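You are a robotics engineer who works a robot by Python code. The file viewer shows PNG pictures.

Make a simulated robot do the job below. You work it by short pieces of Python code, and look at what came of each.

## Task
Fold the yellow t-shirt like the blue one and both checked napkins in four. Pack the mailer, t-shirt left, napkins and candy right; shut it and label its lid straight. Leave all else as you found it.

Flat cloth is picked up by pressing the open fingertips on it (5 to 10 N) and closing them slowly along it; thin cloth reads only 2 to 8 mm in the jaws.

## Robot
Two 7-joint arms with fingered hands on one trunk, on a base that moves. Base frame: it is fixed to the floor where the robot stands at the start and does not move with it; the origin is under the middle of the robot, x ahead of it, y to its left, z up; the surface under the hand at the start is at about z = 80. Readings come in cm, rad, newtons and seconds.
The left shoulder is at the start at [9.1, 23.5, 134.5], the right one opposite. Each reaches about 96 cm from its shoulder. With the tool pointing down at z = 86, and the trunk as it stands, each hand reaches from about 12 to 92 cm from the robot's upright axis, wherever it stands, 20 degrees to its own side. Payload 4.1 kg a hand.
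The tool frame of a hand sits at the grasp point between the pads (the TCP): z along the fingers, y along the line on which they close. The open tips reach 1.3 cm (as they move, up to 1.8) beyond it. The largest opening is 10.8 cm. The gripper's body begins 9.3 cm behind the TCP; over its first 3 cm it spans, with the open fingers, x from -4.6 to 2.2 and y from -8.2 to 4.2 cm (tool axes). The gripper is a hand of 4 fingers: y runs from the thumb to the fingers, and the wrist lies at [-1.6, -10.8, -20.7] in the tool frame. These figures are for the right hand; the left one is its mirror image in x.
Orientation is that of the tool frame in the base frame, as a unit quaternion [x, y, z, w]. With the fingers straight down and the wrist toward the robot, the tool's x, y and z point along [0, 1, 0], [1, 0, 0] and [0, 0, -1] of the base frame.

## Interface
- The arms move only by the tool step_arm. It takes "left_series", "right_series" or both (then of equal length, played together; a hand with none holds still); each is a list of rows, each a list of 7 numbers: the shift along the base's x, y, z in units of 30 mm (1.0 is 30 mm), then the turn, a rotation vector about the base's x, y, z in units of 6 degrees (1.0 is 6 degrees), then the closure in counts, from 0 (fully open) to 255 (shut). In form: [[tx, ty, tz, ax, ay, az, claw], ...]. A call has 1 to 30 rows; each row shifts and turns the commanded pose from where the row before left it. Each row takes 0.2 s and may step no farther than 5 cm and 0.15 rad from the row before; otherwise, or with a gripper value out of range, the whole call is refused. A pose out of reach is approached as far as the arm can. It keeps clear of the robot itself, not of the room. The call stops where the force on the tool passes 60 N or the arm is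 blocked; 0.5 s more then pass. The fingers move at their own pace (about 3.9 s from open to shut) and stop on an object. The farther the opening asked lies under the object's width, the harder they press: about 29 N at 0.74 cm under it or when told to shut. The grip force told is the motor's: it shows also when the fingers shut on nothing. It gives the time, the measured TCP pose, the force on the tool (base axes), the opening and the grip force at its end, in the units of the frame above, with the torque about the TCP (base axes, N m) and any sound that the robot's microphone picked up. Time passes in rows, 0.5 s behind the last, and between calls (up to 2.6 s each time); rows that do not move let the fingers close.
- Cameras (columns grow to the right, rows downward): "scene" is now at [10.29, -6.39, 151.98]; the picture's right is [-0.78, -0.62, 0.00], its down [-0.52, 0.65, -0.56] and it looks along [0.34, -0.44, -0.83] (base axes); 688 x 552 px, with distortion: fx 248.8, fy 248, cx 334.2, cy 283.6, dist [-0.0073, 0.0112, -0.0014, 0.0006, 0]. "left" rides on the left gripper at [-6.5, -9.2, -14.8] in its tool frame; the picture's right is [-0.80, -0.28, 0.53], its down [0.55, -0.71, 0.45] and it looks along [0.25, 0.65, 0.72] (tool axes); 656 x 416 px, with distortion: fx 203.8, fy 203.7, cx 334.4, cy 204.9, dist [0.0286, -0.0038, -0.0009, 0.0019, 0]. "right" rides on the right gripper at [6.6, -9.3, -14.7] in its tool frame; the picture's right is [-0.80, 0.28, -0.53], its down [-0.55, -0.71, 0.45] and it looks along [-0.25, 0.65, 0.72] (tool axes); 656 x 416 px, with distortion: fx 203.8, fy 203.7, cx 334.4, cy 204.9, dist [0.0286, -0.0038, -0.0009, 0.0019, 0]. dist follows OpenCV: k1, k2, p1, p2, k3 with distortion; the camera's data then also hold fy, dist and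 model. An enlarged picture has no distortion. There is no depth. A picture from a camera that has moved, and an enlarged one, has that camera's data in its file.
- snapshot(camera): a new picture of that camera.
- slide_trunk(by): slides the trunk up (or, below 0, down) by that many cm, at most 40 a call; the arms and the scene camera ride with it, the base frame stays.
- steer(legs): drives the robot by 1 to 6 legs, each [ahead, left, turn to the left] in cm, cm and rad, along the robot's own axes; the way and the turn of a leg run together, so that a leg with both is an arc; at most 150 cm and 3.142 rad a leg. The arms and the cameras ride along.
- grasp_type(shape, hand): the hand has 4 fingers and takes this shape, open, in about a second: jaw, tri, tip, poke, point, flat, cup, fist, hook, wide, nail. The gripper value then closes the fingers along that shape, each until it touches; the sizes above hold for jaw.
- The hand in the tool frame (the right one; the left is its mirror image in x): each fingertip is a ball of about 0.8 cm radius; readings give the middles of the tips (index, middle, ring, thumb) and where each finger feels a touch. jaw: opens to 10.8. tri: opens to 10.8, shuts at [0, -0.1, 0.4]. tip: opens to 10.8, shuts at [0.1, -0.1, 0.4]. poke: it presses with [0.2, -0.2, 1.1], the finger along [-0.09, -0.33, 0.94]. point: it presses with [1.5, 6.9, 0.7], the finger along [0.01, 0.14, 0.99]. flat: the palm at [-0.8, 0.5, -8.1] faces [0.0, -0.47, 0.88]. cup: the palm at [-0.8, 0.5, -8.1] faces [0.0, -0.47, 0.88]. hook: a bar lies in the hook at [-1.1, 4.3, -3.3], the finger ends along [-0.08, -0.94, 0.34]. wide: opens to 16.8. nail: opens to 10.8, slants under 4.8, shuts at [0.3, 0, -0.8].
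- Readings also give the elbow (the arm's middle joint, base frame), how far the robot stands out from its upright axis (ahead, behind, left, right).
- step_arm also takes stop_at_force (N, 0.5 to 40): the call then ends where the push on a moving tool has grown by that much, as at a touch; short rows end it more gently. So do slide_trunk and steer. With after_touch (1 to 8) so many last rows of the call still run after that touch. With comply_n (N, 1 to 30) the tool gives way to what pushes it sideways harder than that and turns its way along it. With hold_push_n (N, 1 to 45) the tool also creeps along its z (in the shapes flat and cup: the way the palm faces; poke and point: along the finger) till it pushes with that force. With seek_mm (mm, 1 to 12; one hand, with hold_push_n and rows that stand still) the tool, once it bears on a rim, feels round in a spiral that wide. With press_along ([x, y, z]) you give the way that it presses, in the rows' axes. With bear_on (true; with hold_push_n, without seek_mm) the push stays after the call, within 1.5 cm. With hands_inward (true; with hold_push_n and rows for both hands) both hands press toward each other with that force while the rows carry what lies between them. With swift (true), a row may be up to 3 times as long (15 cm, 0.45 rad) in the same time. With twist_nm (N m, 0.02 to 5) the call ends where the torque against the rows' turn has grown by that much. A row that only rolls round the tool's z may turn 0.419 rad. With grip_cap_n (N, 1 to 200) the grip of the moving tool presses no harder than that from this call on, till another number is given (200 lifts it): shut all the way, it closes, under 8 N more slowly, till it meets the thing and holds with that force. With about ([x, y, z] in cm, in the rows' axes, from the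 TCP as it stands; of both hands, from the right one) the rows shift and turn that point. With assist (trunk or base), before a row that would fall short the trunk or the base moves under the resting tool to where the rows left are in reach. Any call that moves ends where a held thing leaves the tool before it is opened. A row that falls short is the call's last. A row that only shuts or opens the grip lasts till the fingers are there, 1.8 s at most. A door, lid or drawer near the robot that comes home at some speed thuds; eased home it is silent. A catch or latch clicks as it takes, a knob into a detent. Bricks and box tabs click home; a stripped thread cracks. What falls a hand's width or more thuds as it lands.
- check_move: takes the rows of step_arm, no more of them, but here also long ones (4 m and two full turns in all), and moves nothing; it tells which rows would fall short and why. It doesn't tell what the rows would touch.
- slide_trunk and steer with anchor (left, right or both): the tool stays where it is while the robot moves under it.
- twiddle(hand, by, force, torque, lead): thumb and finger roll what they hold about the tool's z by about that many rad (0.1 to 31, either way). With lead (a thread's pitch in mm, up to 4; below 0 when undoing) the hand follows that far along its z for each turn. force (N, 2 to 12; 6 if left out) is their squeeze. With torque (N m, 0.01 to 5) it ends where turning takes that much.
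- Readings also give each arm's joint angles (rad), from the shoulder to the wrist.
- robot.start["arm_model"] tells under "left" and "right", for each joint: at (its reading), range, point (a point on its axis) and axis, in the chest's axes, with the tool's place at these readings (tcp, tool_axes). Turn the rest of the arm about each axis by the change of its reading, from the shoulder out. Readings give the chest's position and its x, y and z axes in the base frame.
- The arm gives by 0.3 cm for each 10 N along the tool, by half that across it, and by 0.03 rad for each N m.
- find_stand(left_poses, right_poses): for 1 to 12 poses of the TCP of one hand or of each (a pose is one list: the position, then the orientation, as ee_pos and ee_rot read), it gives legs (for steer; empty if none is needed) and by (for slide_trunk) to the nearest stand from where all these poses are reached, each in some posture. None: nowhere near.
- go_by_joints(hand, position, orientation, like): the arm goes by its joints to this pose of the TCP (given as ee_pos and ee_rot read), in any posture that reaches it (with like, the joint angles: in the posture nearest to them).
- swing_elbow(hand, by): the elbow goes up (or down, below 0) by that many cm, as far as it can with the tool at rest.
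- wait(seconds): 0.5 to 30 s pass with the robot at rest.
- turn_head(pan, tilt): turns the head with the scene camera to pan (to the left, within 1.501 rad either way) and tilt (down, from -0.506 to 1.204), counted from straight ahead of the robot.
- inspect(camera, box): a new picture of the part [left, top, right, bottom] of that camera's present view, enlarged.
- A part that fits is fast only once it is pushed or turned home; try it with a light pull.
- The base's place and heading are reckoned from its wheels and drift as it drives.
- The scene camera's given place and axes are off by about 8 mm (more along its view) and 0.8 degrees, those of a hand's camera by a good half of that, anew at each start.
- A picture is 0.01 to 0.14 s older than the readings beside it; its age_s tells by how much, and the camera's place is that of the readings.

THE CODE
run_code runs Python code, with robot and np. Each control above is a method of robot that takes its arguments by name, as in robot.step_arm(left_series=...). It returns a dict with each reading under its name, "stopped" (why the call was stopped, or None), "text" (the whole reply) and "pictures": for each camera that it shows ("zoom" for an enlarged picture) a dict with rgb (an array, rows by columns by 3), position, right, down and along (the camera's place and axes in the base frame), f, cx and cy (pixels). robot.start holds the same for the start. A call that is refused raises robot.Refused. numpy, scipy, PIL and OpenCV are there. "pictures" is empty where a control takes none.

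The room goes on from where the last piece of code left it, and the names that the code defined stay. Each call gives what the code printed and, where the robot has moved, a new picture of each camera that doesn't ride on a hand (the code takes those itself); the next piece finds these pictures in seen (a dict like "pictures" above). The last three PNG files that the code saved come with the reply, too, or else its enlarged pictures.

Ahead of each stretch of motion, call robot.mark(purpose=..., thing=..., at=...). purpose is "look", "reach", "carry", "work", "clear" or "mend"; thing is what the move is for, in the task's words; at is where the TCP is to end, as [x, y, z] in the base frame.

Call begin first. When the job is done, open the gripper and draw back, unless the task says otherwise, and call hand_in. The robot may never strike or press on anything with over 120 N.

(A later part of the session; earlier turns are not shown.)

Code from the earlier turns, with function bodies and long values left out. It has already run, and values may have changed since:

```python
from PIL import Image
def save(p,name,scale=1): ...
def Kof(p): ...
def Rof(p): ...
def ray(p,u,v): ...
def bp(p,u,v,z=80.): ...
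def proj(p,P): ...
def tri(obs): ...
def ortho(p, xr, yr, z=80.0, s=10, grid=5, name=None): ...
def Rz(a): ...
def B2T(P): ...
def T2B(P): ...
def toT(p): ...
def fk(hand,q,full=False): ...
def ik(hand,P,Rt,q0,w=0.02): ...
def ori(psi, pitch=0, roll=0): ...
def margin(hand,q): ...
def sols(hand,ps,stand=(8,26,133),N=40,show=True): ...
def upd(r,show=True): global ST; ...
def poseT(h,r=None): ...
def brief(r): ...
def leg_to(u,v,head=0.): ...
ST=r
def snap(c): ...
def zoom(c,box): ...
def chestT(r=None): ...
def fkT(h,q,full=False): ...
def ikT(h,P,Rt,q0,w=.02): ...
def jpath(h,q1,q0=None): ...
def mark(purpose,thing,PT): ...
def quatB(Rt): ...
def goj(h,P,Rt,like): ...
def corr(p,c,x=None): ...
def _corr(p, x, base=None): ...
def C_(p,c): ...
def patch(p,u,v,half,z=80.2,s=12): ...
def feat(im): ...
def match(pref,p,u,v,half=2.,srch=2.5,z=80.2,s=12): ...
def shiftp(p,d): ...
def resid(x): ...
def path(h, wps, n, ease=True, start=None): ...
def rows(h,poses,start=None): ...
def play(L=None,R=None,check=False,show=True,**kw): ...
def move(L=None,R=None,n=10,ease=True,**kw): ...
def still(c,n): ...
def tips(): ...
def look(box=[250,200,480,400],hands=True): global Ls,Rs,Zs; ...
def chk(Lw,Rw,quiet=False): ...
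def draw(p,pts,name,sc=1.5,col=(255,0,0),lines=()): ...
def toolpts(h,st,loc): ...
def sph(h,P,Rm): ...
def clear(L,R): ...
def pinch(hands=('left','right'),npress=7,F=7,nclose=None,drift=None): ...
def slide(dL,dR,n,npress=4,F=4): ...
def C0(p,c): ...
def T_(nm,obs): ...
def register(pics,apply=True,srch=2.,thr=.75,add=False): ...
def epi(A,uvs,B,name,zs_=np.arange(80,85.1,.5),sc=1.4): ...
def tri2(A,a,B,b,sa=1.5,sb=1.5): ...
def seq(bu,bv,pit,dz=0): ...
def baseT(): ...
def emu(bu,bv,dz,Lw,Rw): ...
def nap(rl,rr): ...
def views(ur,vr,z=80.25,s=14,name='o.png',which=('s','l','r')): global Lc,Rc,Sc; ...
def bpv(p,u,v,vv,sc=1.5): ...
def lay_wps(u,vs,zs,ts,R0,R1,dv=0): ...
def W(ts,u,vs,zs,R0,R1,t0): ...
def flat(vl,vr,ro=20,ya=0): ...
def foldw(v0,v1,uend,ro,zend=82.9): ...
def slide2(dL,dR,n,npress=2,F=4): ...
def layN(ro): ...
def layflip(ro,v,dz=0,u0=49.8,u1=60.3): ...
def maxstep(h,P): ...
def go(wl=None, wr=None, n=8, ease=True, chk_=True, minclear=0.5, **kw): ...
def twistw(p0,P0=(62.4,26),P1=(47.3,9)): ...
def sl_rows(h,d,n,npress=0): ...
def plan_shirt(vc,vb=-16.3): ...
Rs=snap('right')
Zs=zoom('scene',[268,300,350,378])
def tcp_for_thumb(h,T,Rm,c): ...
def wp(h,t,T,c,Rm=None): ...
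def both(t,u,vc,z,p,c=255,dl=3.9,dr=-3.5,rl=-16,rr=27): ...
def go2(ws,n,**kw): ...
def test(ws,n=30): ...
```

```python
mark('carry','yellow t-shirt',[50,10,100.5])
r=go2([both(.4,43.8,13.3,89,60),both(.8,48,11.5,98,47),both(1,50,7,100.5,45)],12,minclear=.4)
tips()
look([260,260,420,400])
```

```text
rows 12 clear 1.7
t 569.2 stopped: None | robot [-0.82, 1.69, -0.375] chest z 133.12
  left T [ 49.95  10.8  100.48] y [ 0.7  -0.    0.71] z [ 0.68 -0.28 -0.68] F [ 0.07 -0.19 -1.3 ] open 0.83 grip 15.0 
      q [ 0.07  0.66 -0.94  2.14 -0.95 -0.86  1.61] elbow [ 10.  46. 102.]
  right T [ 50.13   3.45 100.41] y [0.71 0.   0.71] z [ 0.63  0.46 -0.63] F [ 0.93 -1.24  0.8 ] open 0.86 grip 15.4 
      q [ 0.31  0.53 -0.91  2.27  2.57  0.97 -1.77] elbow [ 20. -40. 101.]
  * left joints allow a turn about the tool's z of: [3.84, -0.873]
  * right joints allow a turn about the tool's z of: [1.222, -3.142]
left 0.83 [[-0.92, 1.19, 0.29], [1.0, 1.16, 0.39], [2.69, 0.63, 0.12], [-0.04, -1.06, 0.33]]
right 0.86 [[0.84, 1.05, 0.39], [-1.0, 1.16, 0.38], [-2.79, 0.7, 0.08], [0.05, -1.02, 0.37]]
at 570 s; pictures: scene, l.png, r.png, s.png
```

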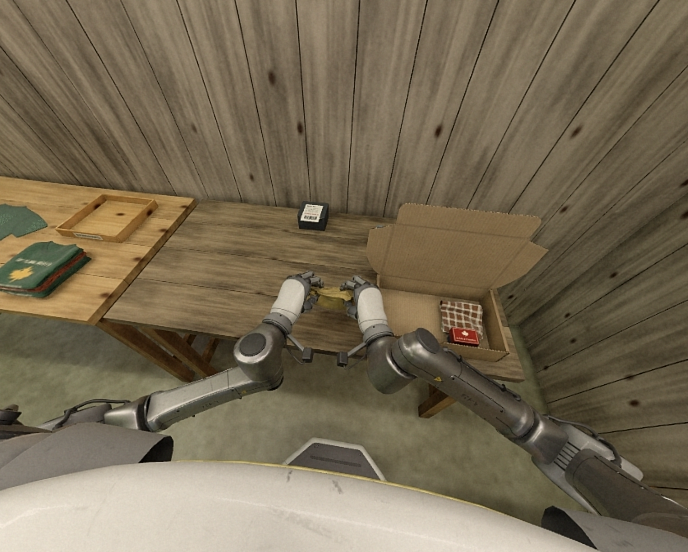

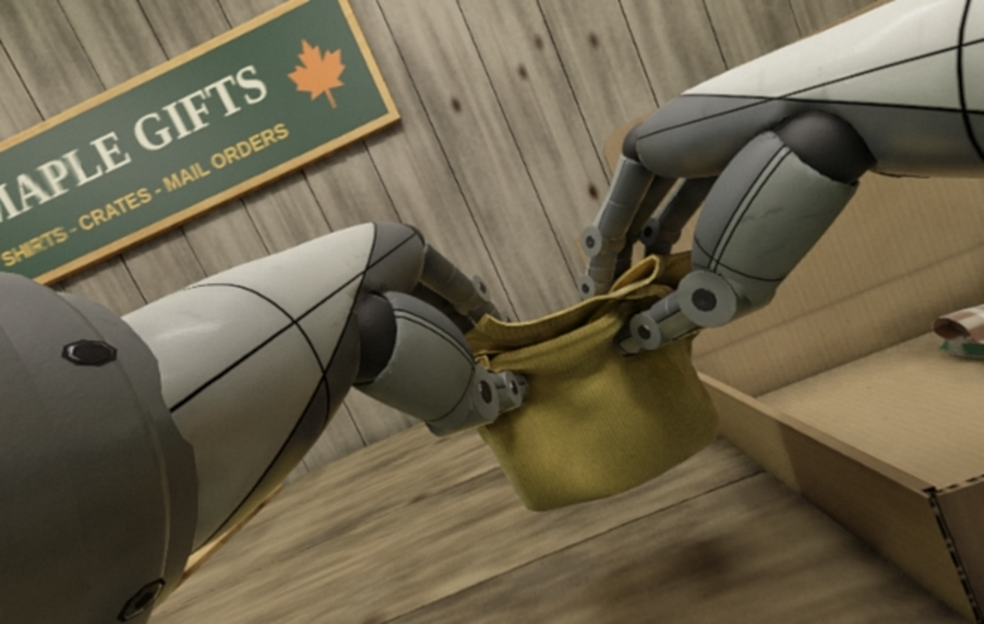

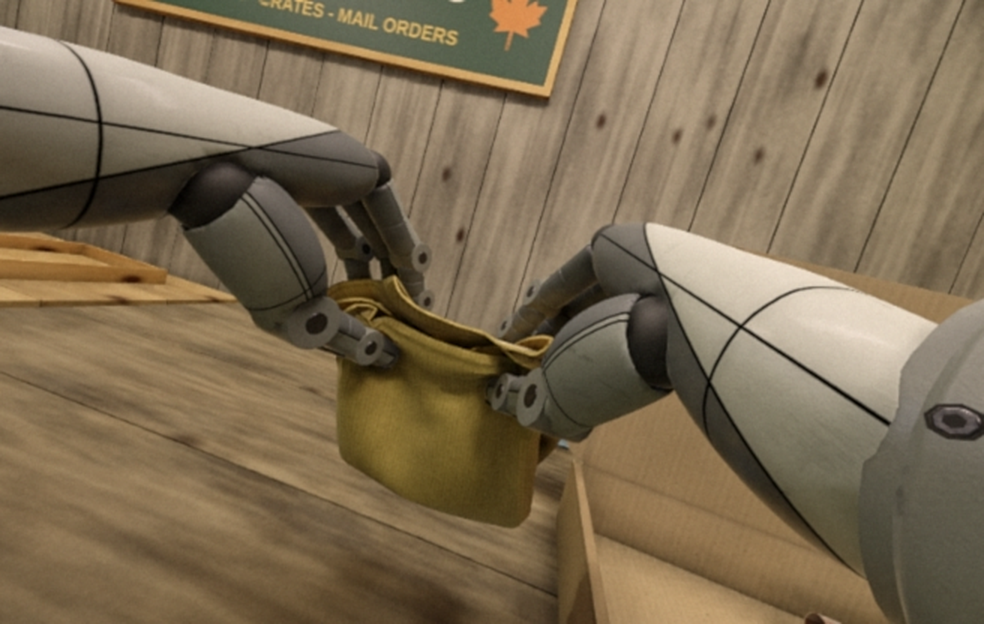

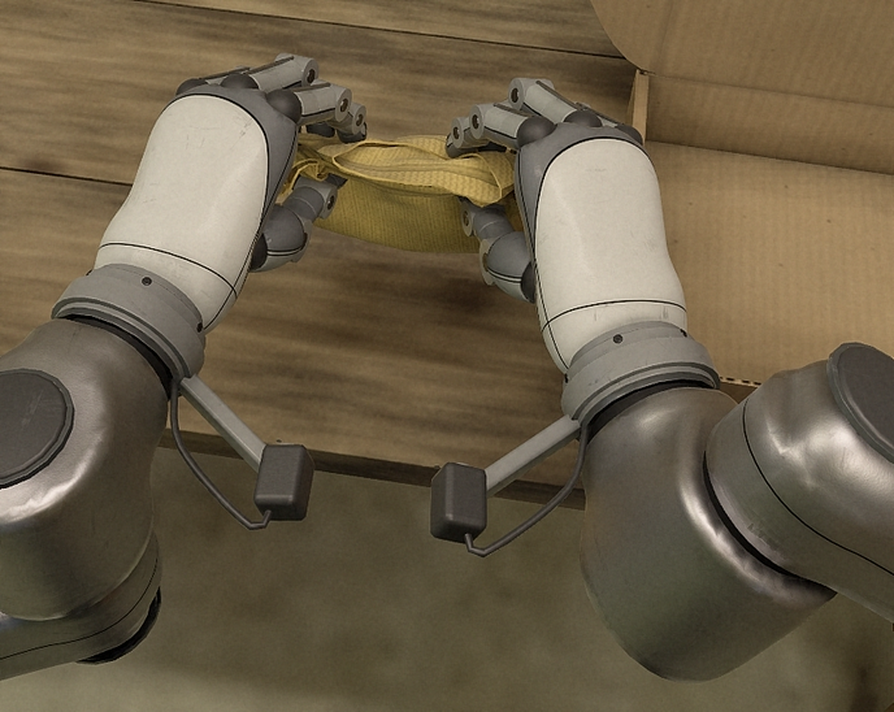

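```python
Lc=C_(Ls,'left');Rc=C_(Rs,'right')
print(tri2(Lc,(530,506),Rc,(342,455)),tri2(Lc,(714,437),Rc,(520,524)))
Z=zoom('scene',[355,260,475,356]);Zc=C_(Z,'scene')
Image.fromarray(np.hstack([ortho(Zc,(42,74),(-32,-2),z=z_,s=20,grid=5) for z_ in (80.5,87.3)])).save('o.png')
for p1,p2,p3 in((45,30,30),(45,20,20),(45,25,10)):
    print(p1,p2,p3)
    test([both(.4,57,-16.3,101,p1),both(.65,62,-16.3,94,p2),both(1,55.5,-16.3,84,p3)])
```

```text
(array([51.88, 13.24, 90.83]), array([0.04, 0.04])) (array([52.03,  0.25, 90.5 ]), array([0.16, 0.16]))
45 30 30
  clear 1.8 every row is in reach
45 20 20
  clear 1.8 every row is in reach
45 25 10
  clear 1.8 every row is in reach
at 570 s; pictures: scene, o.png
```

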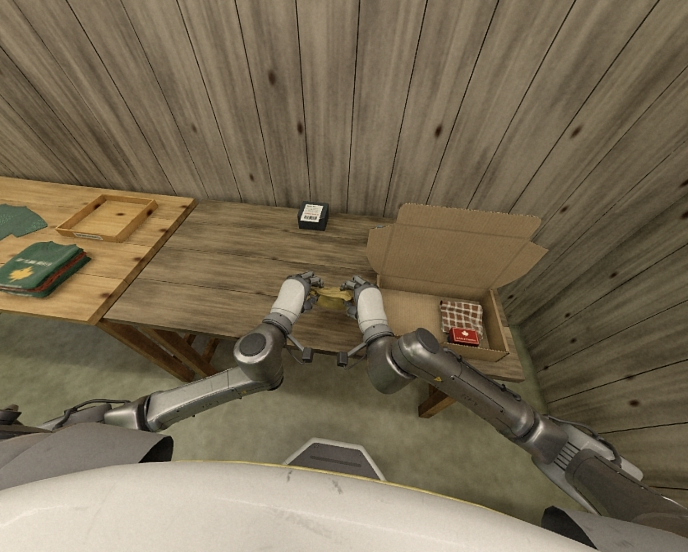

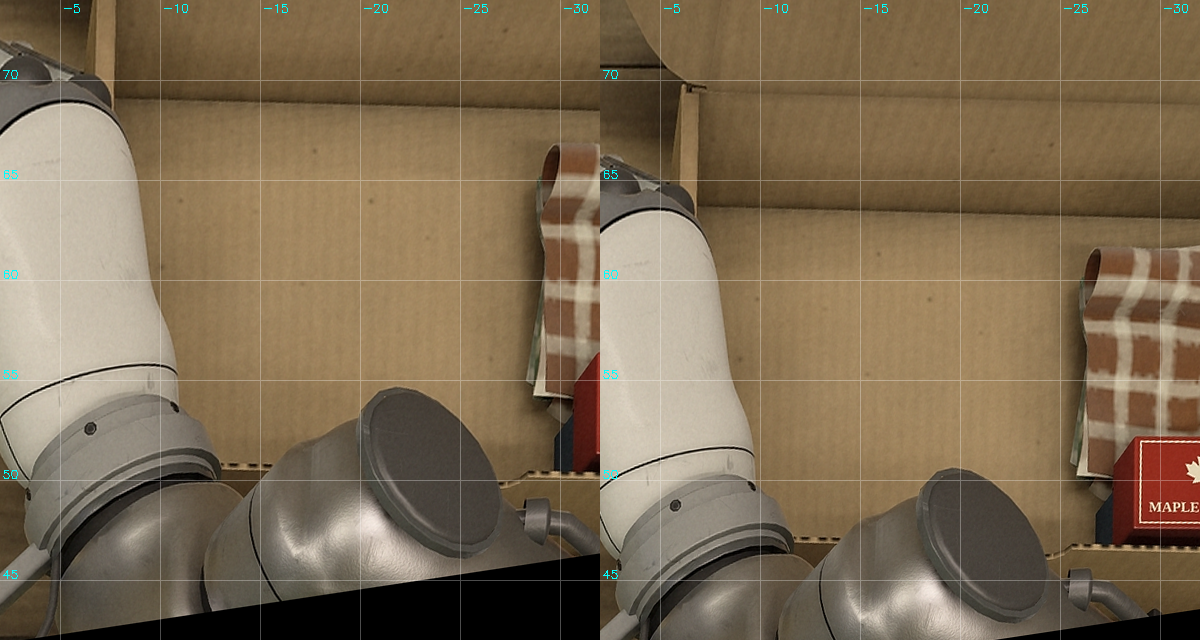

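```python
VB=-16.5
mark('carry','yellow t-shirt',[63.6,VB,91.3])
r=go2([both(.5,56.5,VB+1.5,101,44),both(.75,62,VB,97,32),both(1,63.6,VB,91.6,26)],18,minclear=.4)
tips()
look([350,240,500,360])
```

```text
rows 18 clear 1.8
t 574.7 stopped: None | robot [-0.82, 1.69, -0.375] chest z 133.12
  left T [ 63.55 -12.6   91.66] y [0.9  0.   0.43] z [ 0.42 -0.27 -0.87] F [-0.61 -0.89 -1.5 ] open 0.81 grip 15.1 
      q [ 0.49  0.04 -0.97  1.42 -0.54 -0.96  1.42] elbow [ 25.  22. 100.]
  right T [ 63.48 -20.04  91.63] y [ 0.9  -0.01  0.44] z [ 0.39  0.45 -0.8 ] F [ 0.24 -0.87  0.7 ] open 0.86 grip 15.1 
      q [ 0.81  1.09 -1.31  1.87  2.84  0.57 -1.  ] elbow [ 29. -53. 123.]
  * left joints allow a turn about the tool's z of: [3.84, -0.349]
  * right joints allow a turn about the tool's z of: [0.175, -6.283]
left 0.81 [[-0.91, 1.05, 0.31], [1.0, 1.16, 0.39], [2.72, 0.73, -0.04], [-0.04, -1.06, 0.33]]
right 0.86 [[0.84, 1.05, 0.39], [-1.0, 1.16, 0.38], [-2.79, 0.7, 0.08], [0.11, -1.06, 0.26]]
at 575 s; pictures: scene, l.png, r.png, s.png
```

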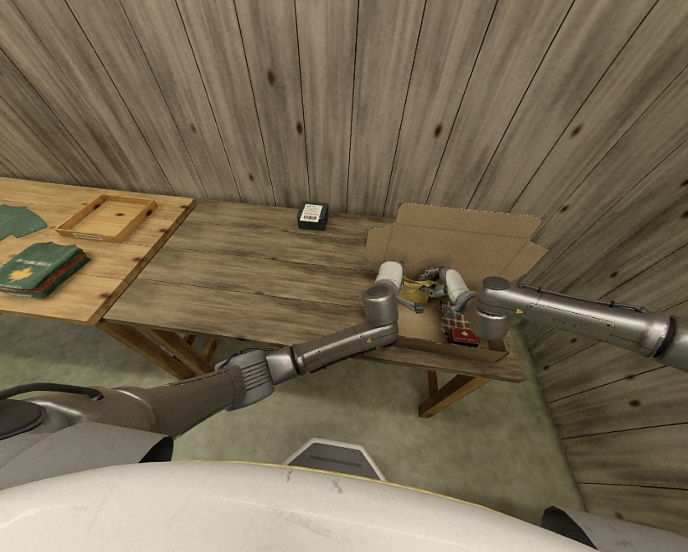

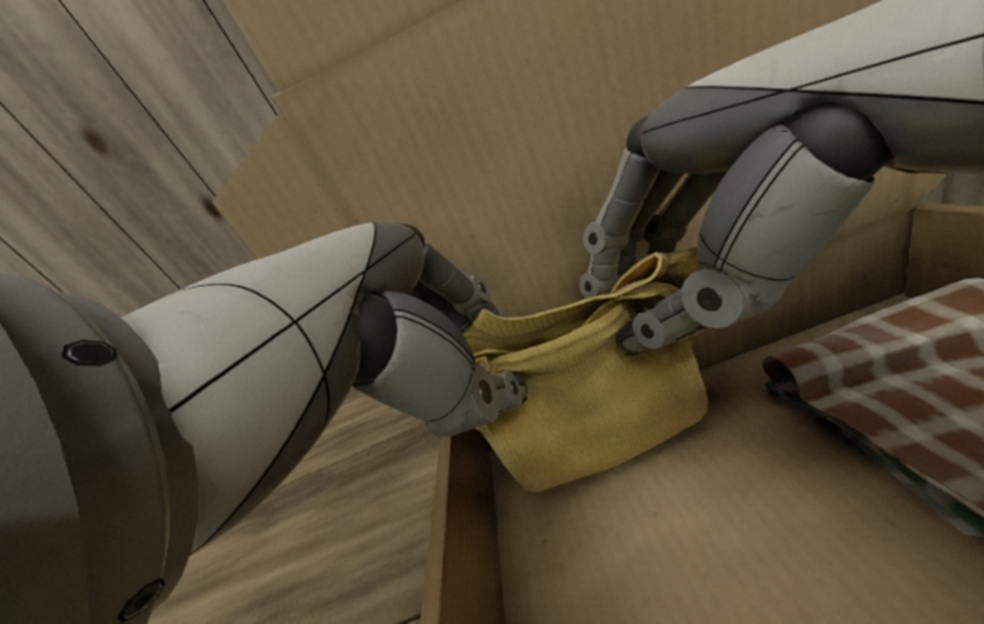

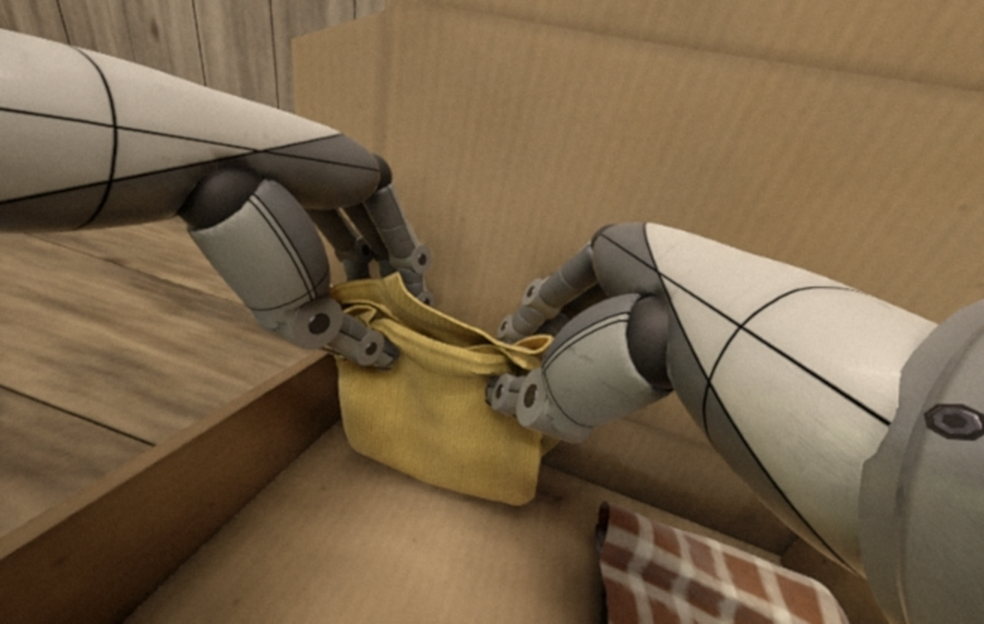

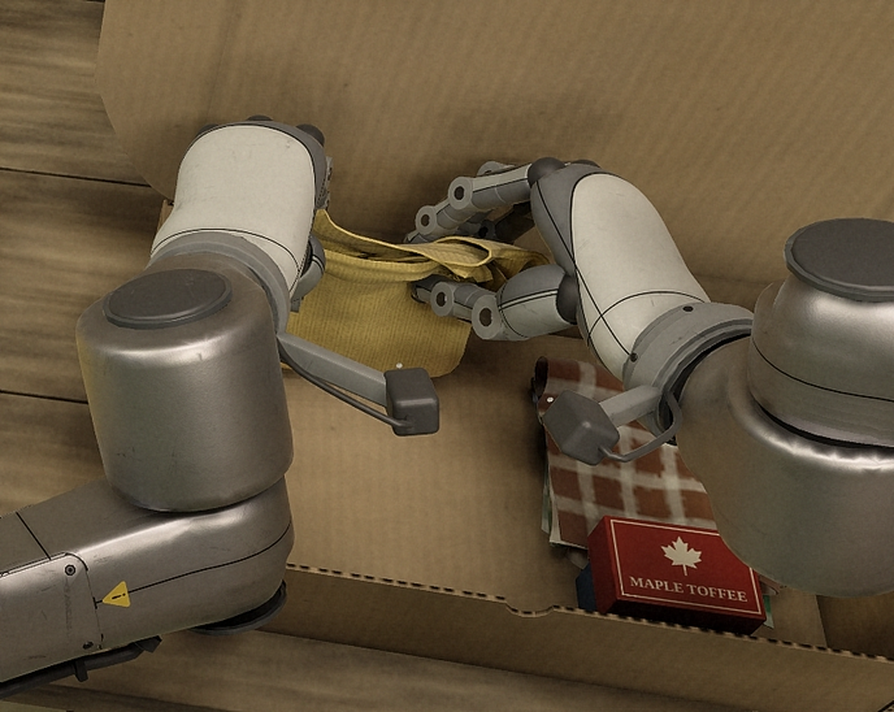

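```python
Lc=C_(Ls,'left');Rc=C_(Rs,'right')
print(tri2(Lc,(533,489),Rc,(352,445)),tri2(Lc,(704,416),Rc,(526,502)))
for pe in (26,20):
    test([both(.15,63.7,VB,90.4,26),both(.45,60.5,VB,89,26),both(.75,57.5,VB,86.7,(26+pe)/2),both(1,56,VB,84.8,pe)],n=14)
```

```text
(array([ 62.24, -10.84,  83.18]), array([0.04, 0.04])) (array([ 63.09, -23.24,  82.5 ]), array([0.15, 0.15]))
  clear 1.7 every row is in reach
  clear 1.7 every row is in reach
at 575 s; pictures: scene
```

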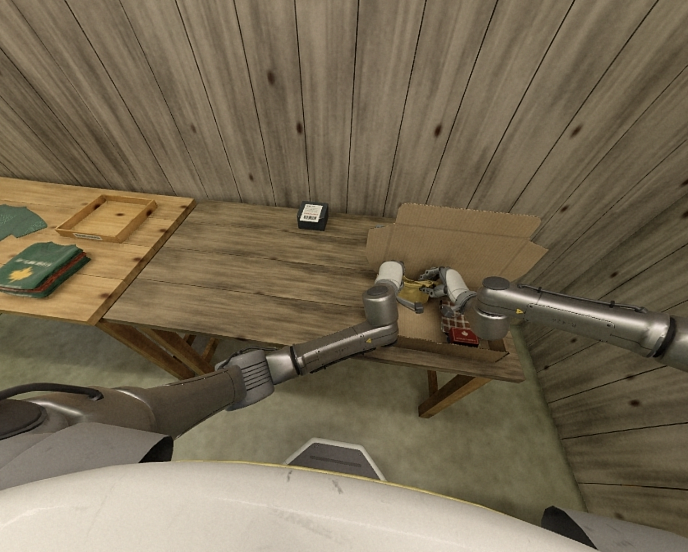

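```python
mark('carry','yellow t-shirt',[56,VB,84.8])
r=go2([both(.17,65.2,VB+.2,91,26),both(.27,64.8,VB+.2,89.9,26),both(.52,61.5,VB+.2,89,26),both(.8,58,VB+.2,86.8,24),both(1,56.2,VB+.2,84.9,22)],16,minclear=.4)
tips()
look([350,260,500,380])
```

```text
rows 16 clear 1.7
t 579.0 stopped: None | robot [-0.82, 1.69, -0.375] chest z 133.08
  left T [ 56.19 -12.34  84.91] y [ 0.93 -0.    0.38] z [ 0.36 -0.27 -0.89] F [1.49 0.06 0.4 ] open 0.81 grip 14.8 
      q [ 0.33  0.04 -1.04  1.44 -0.65 -0.96  1.49] elbow [20. 23. 97.]
  right T [ 56.24 -19.84  84.89] y [ 0.93 -0.    0.37] z [ 0.33  0.45 -0.83] F [-0.8   0.65  0.7 ] open 0.52 grip 14.9 
      q [ 0.7   1.07 -1.38  1.93  2.69  0.64 -0.91] elbow [ 27. -53. 119.]
  * left joints allow a turn about the tool's z of: [4.014, -0.349]
  * right joints allow a turn about the tool's z of: [0.175, -0.524]
left 0.81 [[-0.78, 1.09, 0.4], [1.0, 1.16, 0.39], [2.72, 0.73, -0.04], [-0.04, -1.06, 0.33]]
right 0.52 [[0.77, 0.92, 0.39], [-1.05, 1.07, 0.32], [-2.78, 0.56, 0.11], [0.11, -1.06, 0.26]]
at 579 s; pictures: scene, l.png, r.png, s.png
```

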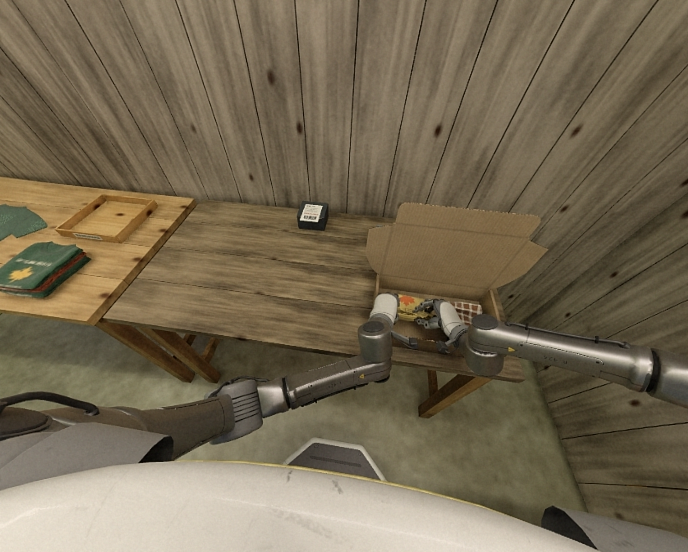

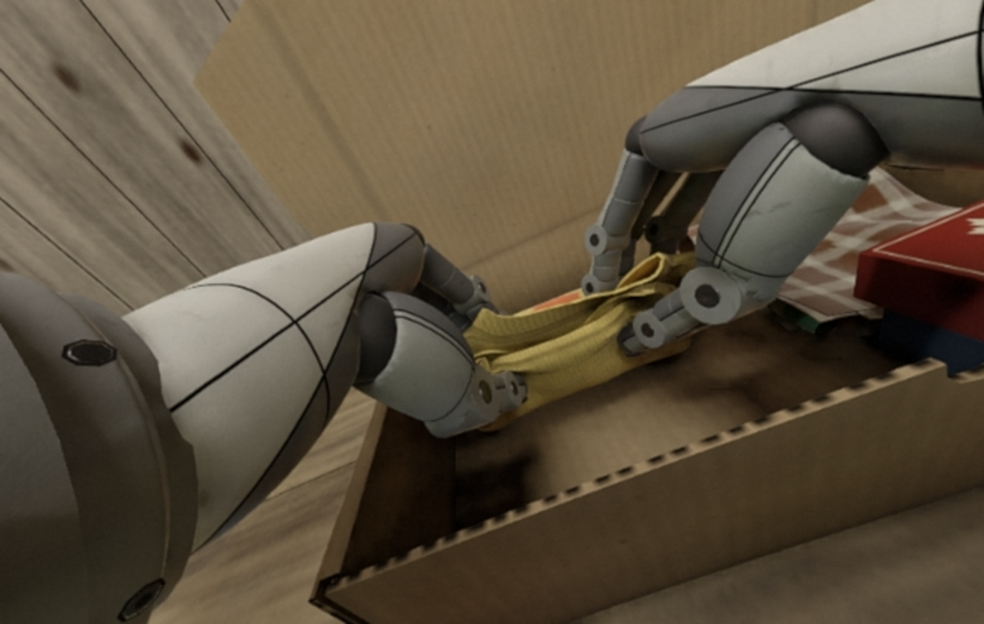

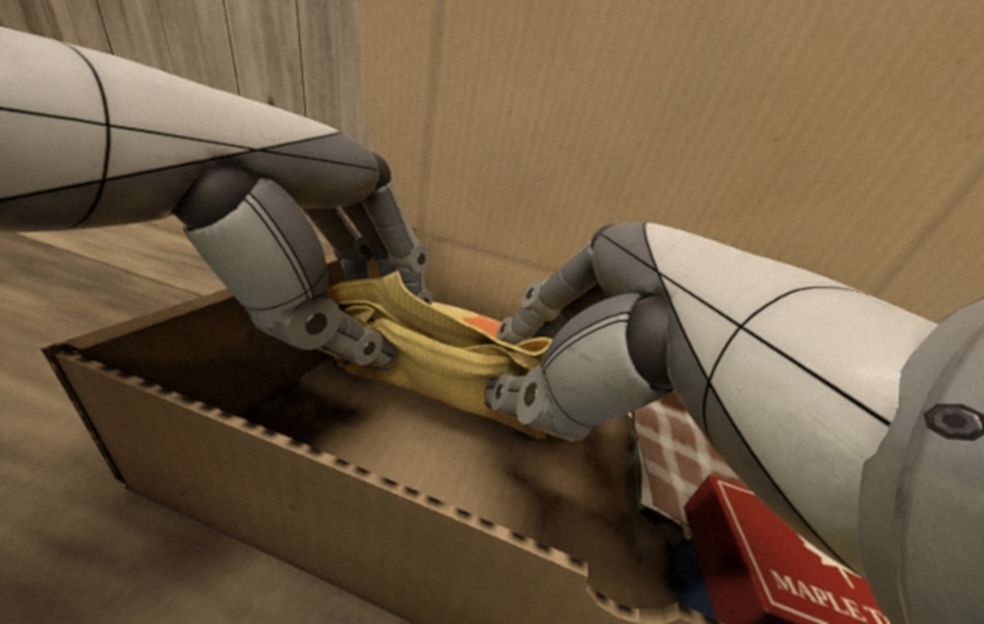

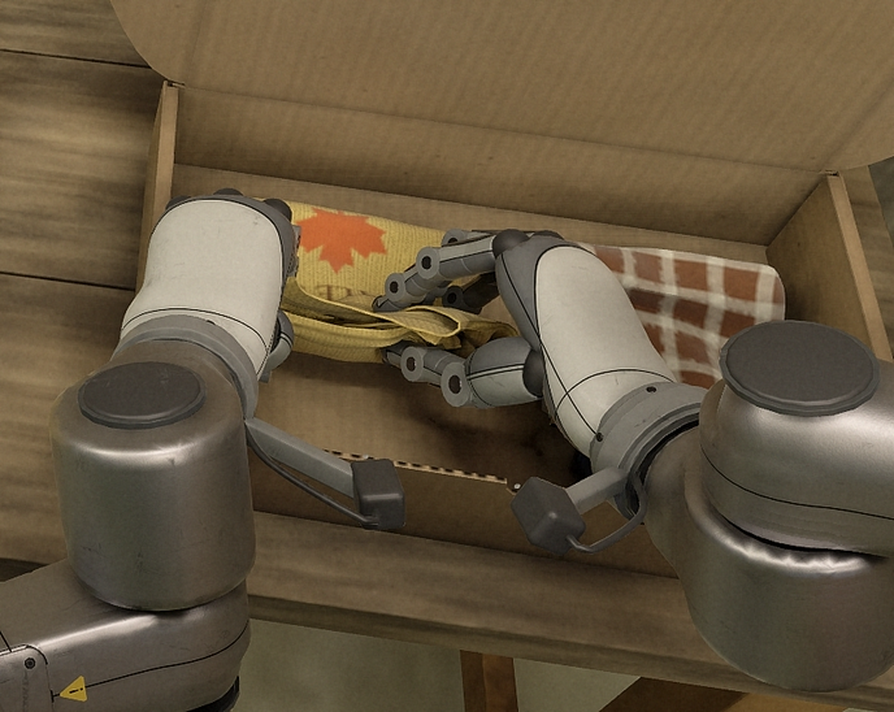

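```python
mark('clear','yellow t-shirt',[52,VB,95])
ws=[both(.35,55.8,VB+.2,85.3,22,150),both(.62,54,VB+.2,87.4,22,90),both(.8,52.6,VB+.2,90.2,22,85),both(1,51.5,VB+.2,95,24,85,dl=5.5,dr=-5.5)]
r=go2(ws,16,ease=False,minclear=.4,stop_at_force=12)
look([350,260,500,380])
```

```text
rows 16 clear 1.8
t 585.7 stopped: None | robot [-0.82, 1.69, -0.375] chest z 133.12
  left T [ 51.52 -10.89  94.97] y [ 0.91 -0.01  0.41] z [ 0.39 -0.28 -0.88] F [ 0.91 -0.93 -2.8 ] open 7.2 grip 0.0 
      q [ 0.29  0.08 -1.06  1.83 -0.6  -1.21  1.28] elbow [18. 24. 97.]
  right T [ 51.49 -21.77  95.  ] y [0.91 0.   0.4 ] z [ 0.36  0.45 -0.82] F [0.48 0.41 0.3 ] open 7.05 grip 0.0 
      q [ 0.75  1.31 -1.37  2.26  2.8   0.73 -0.96] elbow [ 23. -58. 127.]
  * left joints allow a turn about the tool's z of: [3.316, -0.349]
  * right joints allow a turn about the tool's z of: [0.175, -0.698]
at 586 s; pictures: scene, l.png, r.png, s.png
```

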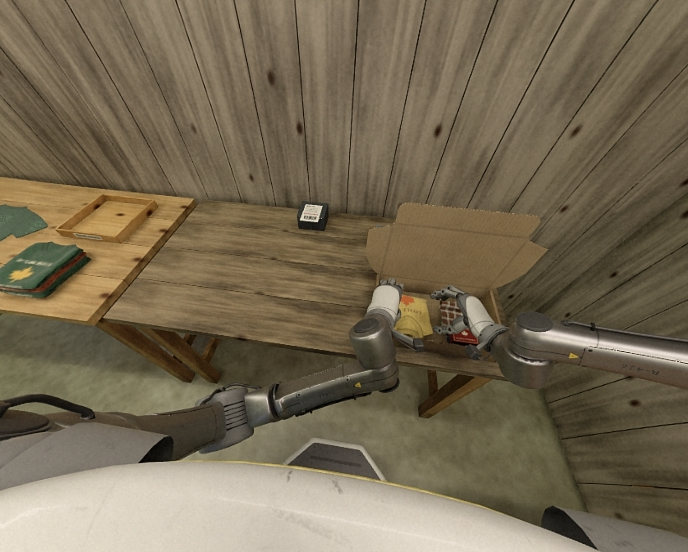

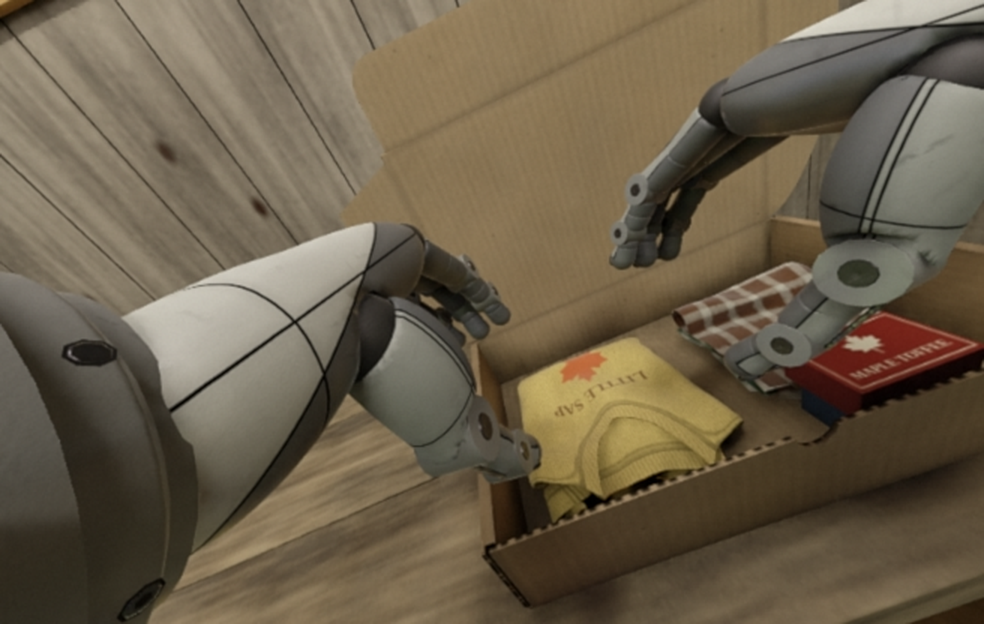

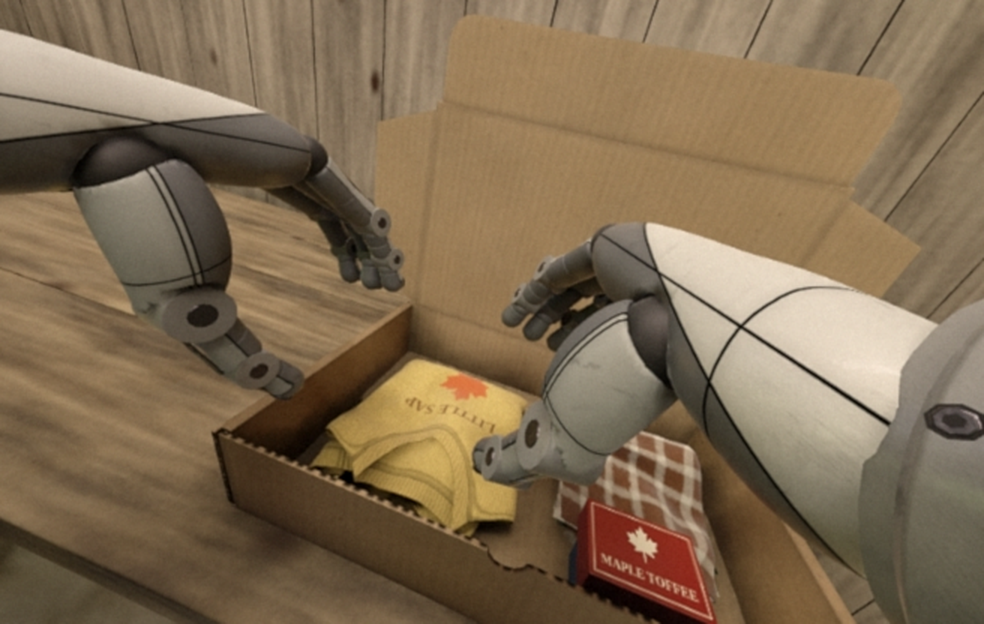

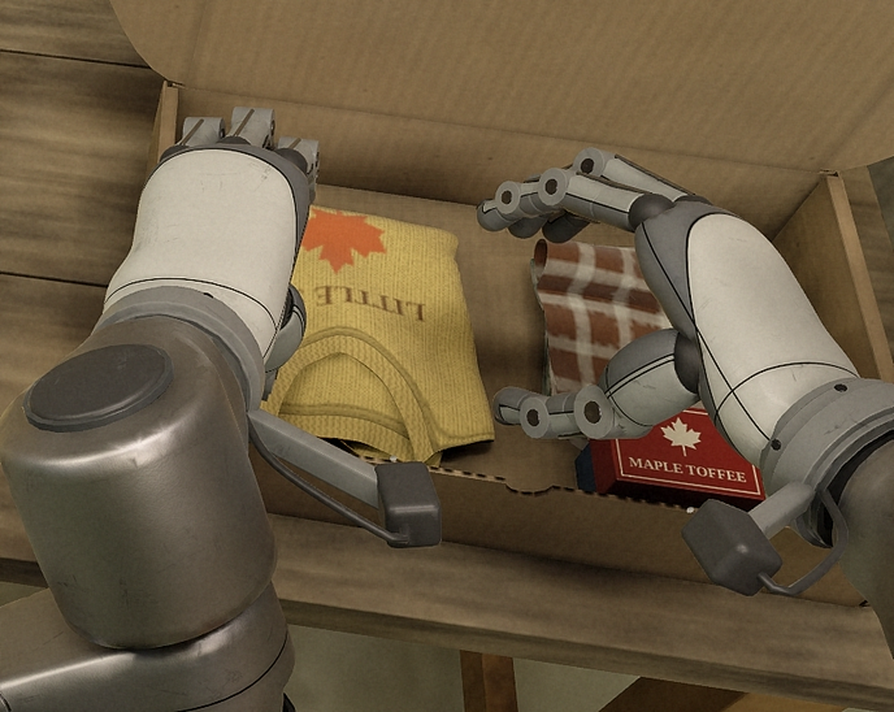

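```python
Lc=C_(Ls,'left');Rc=C_(Rs,'right')
Zl=zoom('left',[315,200,520,365]);Zr=zoom('right',[180,215,380,375]);save(Zl,'l.png',1.5);save(Zr,'r.png',1.5)
Lz=C_(Zl,'left');Rzz=C_(Zr,'right')
Image.fromarray(np.hstack([ortho(c,(44,72),(-30,-3),z=82,s=17,grid=5) for c in (C_(Zs,'scene'),Lz,Rzz)])).save('o.png')
```

```text
at 586 s; pictures: l.png, r.png, o.png
```

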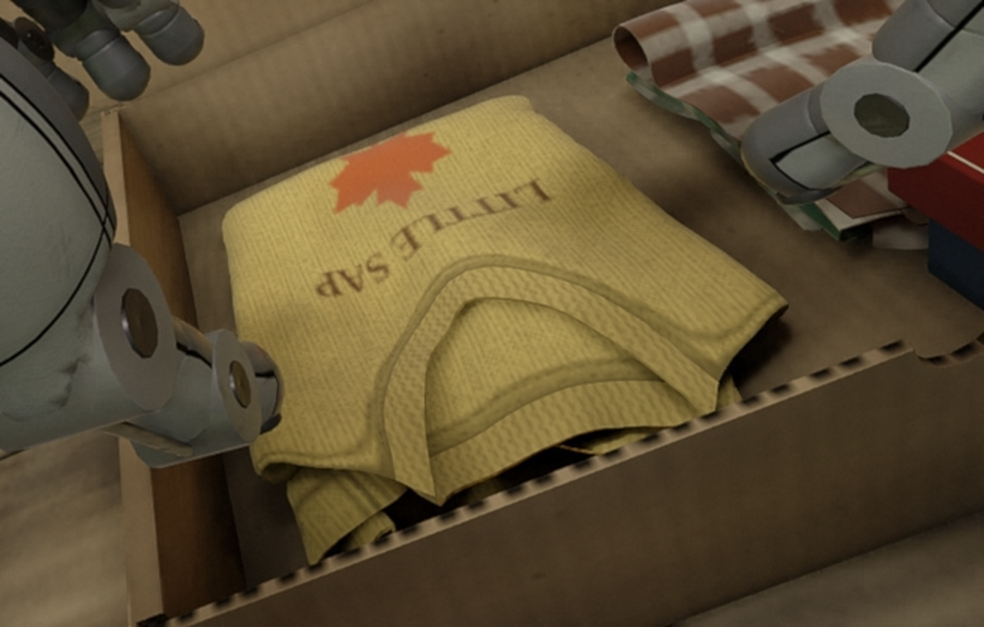

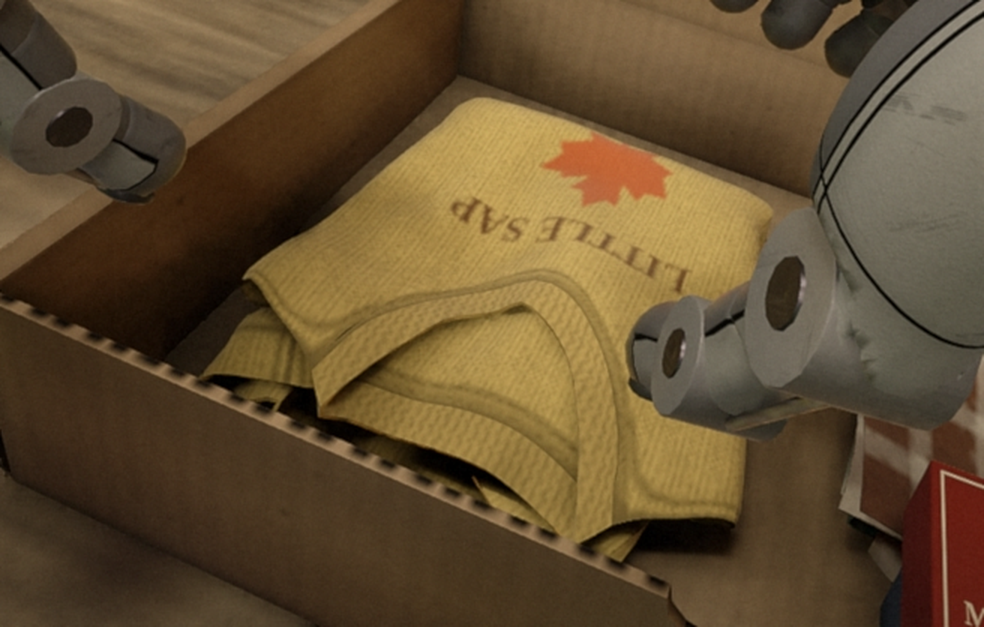

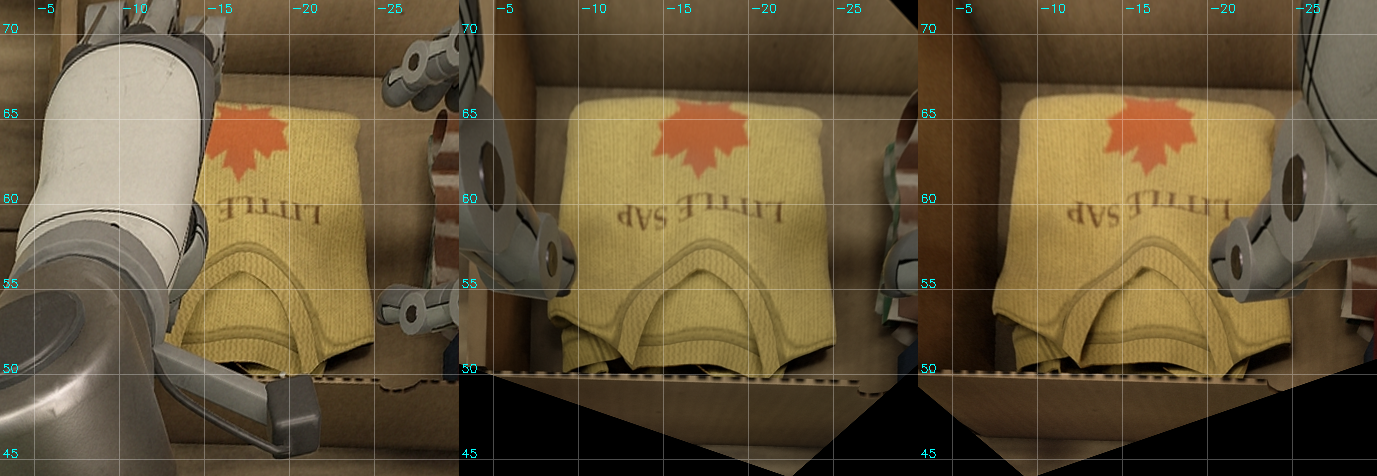

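```python
Zs=zoom('scene',[355,190,555,351]);Zr=zoom('right',[235,0,635,254]);Zl=zoom('left',[200,0,560,228])
save(Zs,'s.png',1.5);save(Zr,'r.png',1.5);save(Zl,'l.png',1.5)
Sz=C_(Zs,'scene');Rzz=C_(Zr,'right');Lz=C_(Zl,'left')
```

```text
at 586 s; pictures: s.png, r.png, l.png
```

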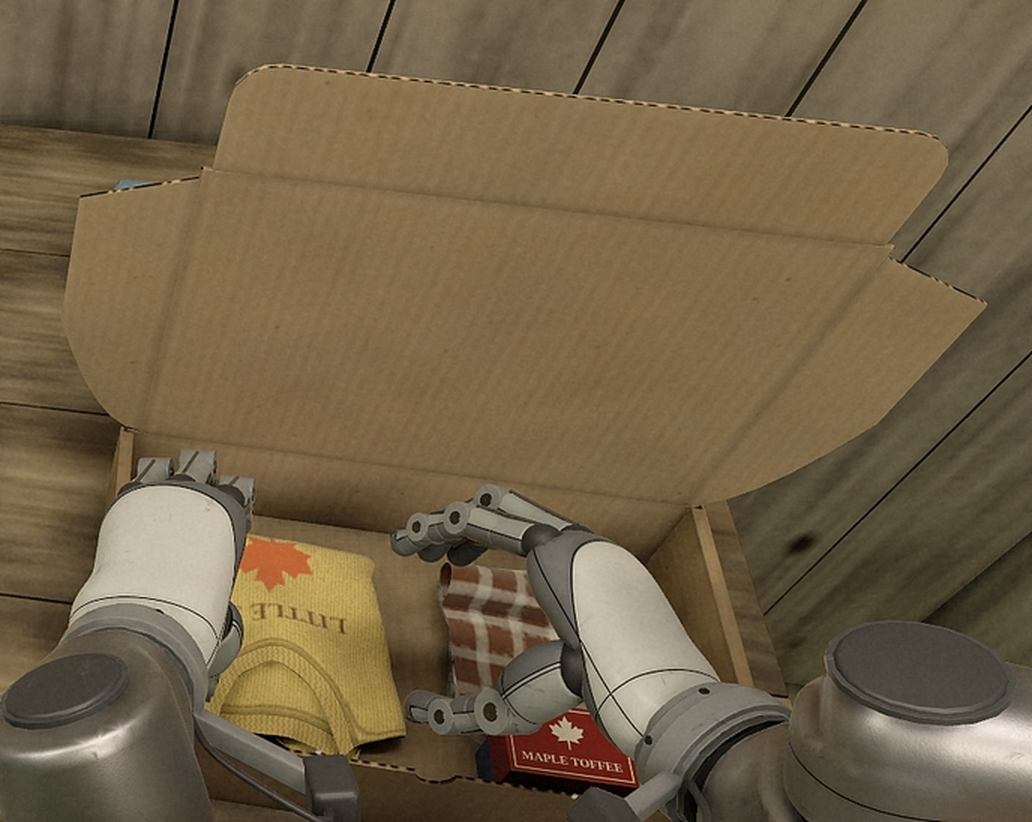

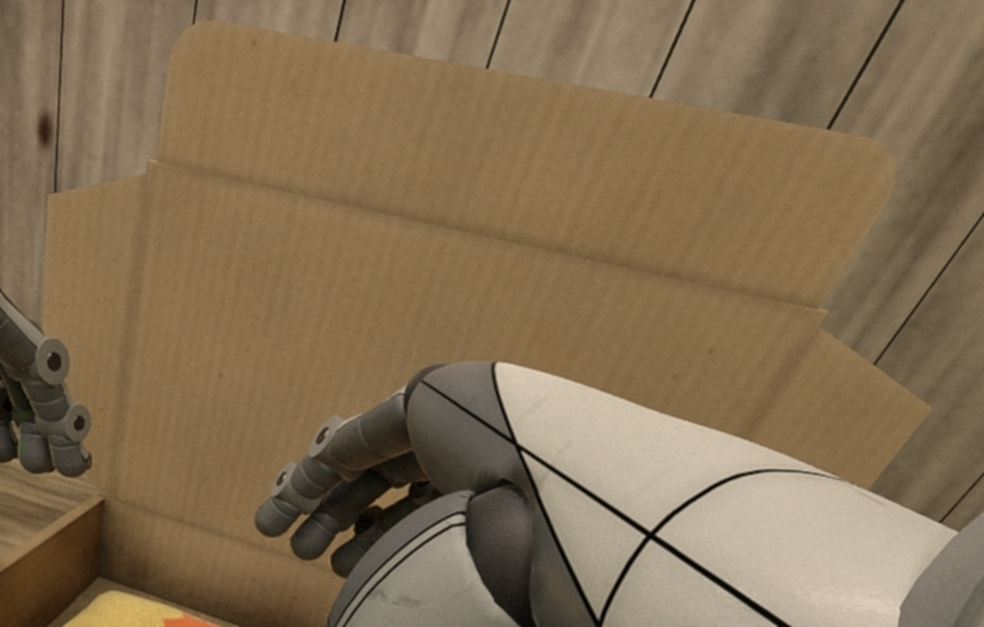

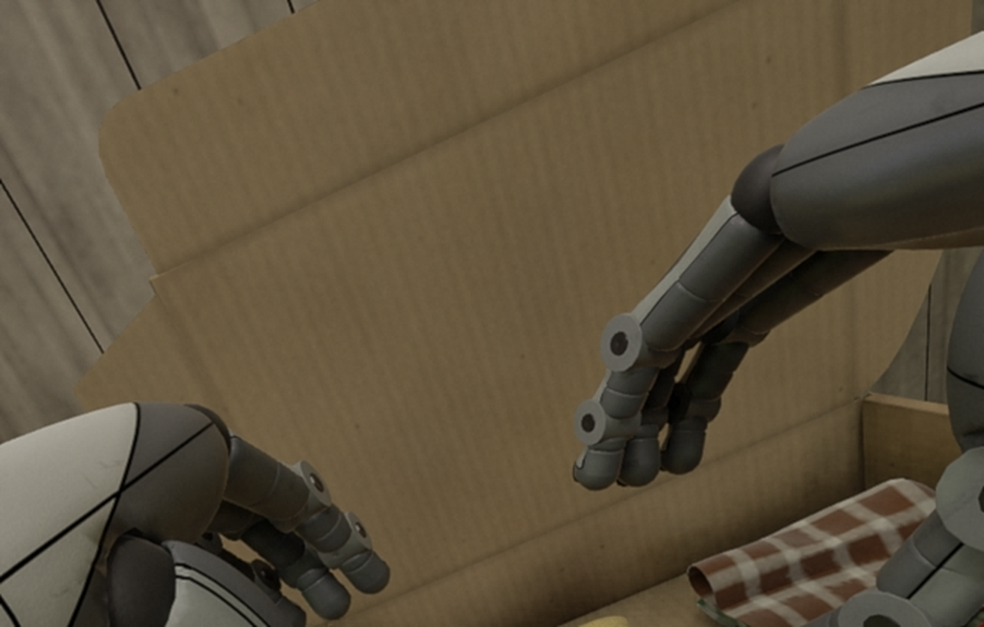

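```python
def t3(*obs): return tri([(C,(p[0]+.5)/1.5-.5,(p[1]+.5)/1.5-.5) for C,p in obs])
G={'lidTL':[(Sz,(203,168)),(Rzz,(149,160)),(Lz,(149,278))],'lidTR':[(Sz,(893,246)),(Rzz,(826,311))],
'flapL':[(Sz,(79,198)),(Rzz,(48,195)),(Lz,(75,388))],'flapR':[(Sz,(986,304)),(Rzz,(931,408))],
'wallBL':[(Sz,(134,432)),(Rzz,(105,498))],'wallBR':[(Sz,(693,508)),(Lz,(864,399))],'floorBL':None,
'PIP':[(Sz,(455,517)),(Lz,(619,343))],'DIP':[(Sz,(417,526)),(Lz,(587,423))],'MCP':[(Sz,(540,540)),(Lz,(765,185))],'tip':[(Sz,(404,543)),(Lz,(597,468))]}
Pr,Rr=poseT('right')
for k,o in G.items():
    if not o: continue
    P,e=t3(*o);print(k,P,e, ('tool',Rr.T@(P-Pr)) if k in('PIP','DIP','MCP','tip') else '')
print(ST['right_fingertips'])
# thumb joints from the plain pictures
Ls=snap('left');Lc=C_(Ls,'left')
for k,a,b in(('tIP',(439,715),(779,346)),('tMCP',(491,712),(856,274))):
    P,e=tri2(Sz,a,Lc,b);print(k,P,e,Rr.T@(P-Pr))
```

```text
lidTL [ 69.3   -7.38 109.47] [0.04 0.09 0.12] 
lidTR [ 68.38 -42.52 109.55] [0.01 0.01] 
flapL [ 69.52  -1.06 106.47] [0.08 0.15 0.22] 
flapR [ 68.17 -48.91 106.56] [0.03 0.03] 
wallBL [69.01 -6.92 87.65] [0.04 0.04] 
wallBR [ 68.17 -43.29  87.4 ] [0.12 0.12] 
PIP [ 54.07 -21.82 100.96] [0.07 0.07] ('tool', array([ 1.94,  4.76, -3.96]))
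DIP [ 55.12 -20.77  98.56] [0.04 0.04] ('tool', array([ 1.69,  4.76, -1.15]))
MCP [ 50.93 -24.35 103.84] [0.02 0.02] ('tool', array([ 1.46,  3.04, -8.59]))
tip [ 55.24 -20.72  96.79] [0.11 0.11] ('tool', array([0.98, 4.15, 0.35]))
[[0.85, 4.38, 0.4], [-1.04, 4.29, 0.39], [-2.83, 4.39, 0.0], [-0.44, -4.45, 0.3]]
tIP [ 45.99 -22.12  94.78] [0.07 0.07] [ 0.63 -5.13 -1.95]
tMCP [ 44.6  -23.28  98.1 ] [0.03 0.03] [ 1.22 -5.06 -5.69]
at 586 s; pictures: none, as the robot has not moved
```

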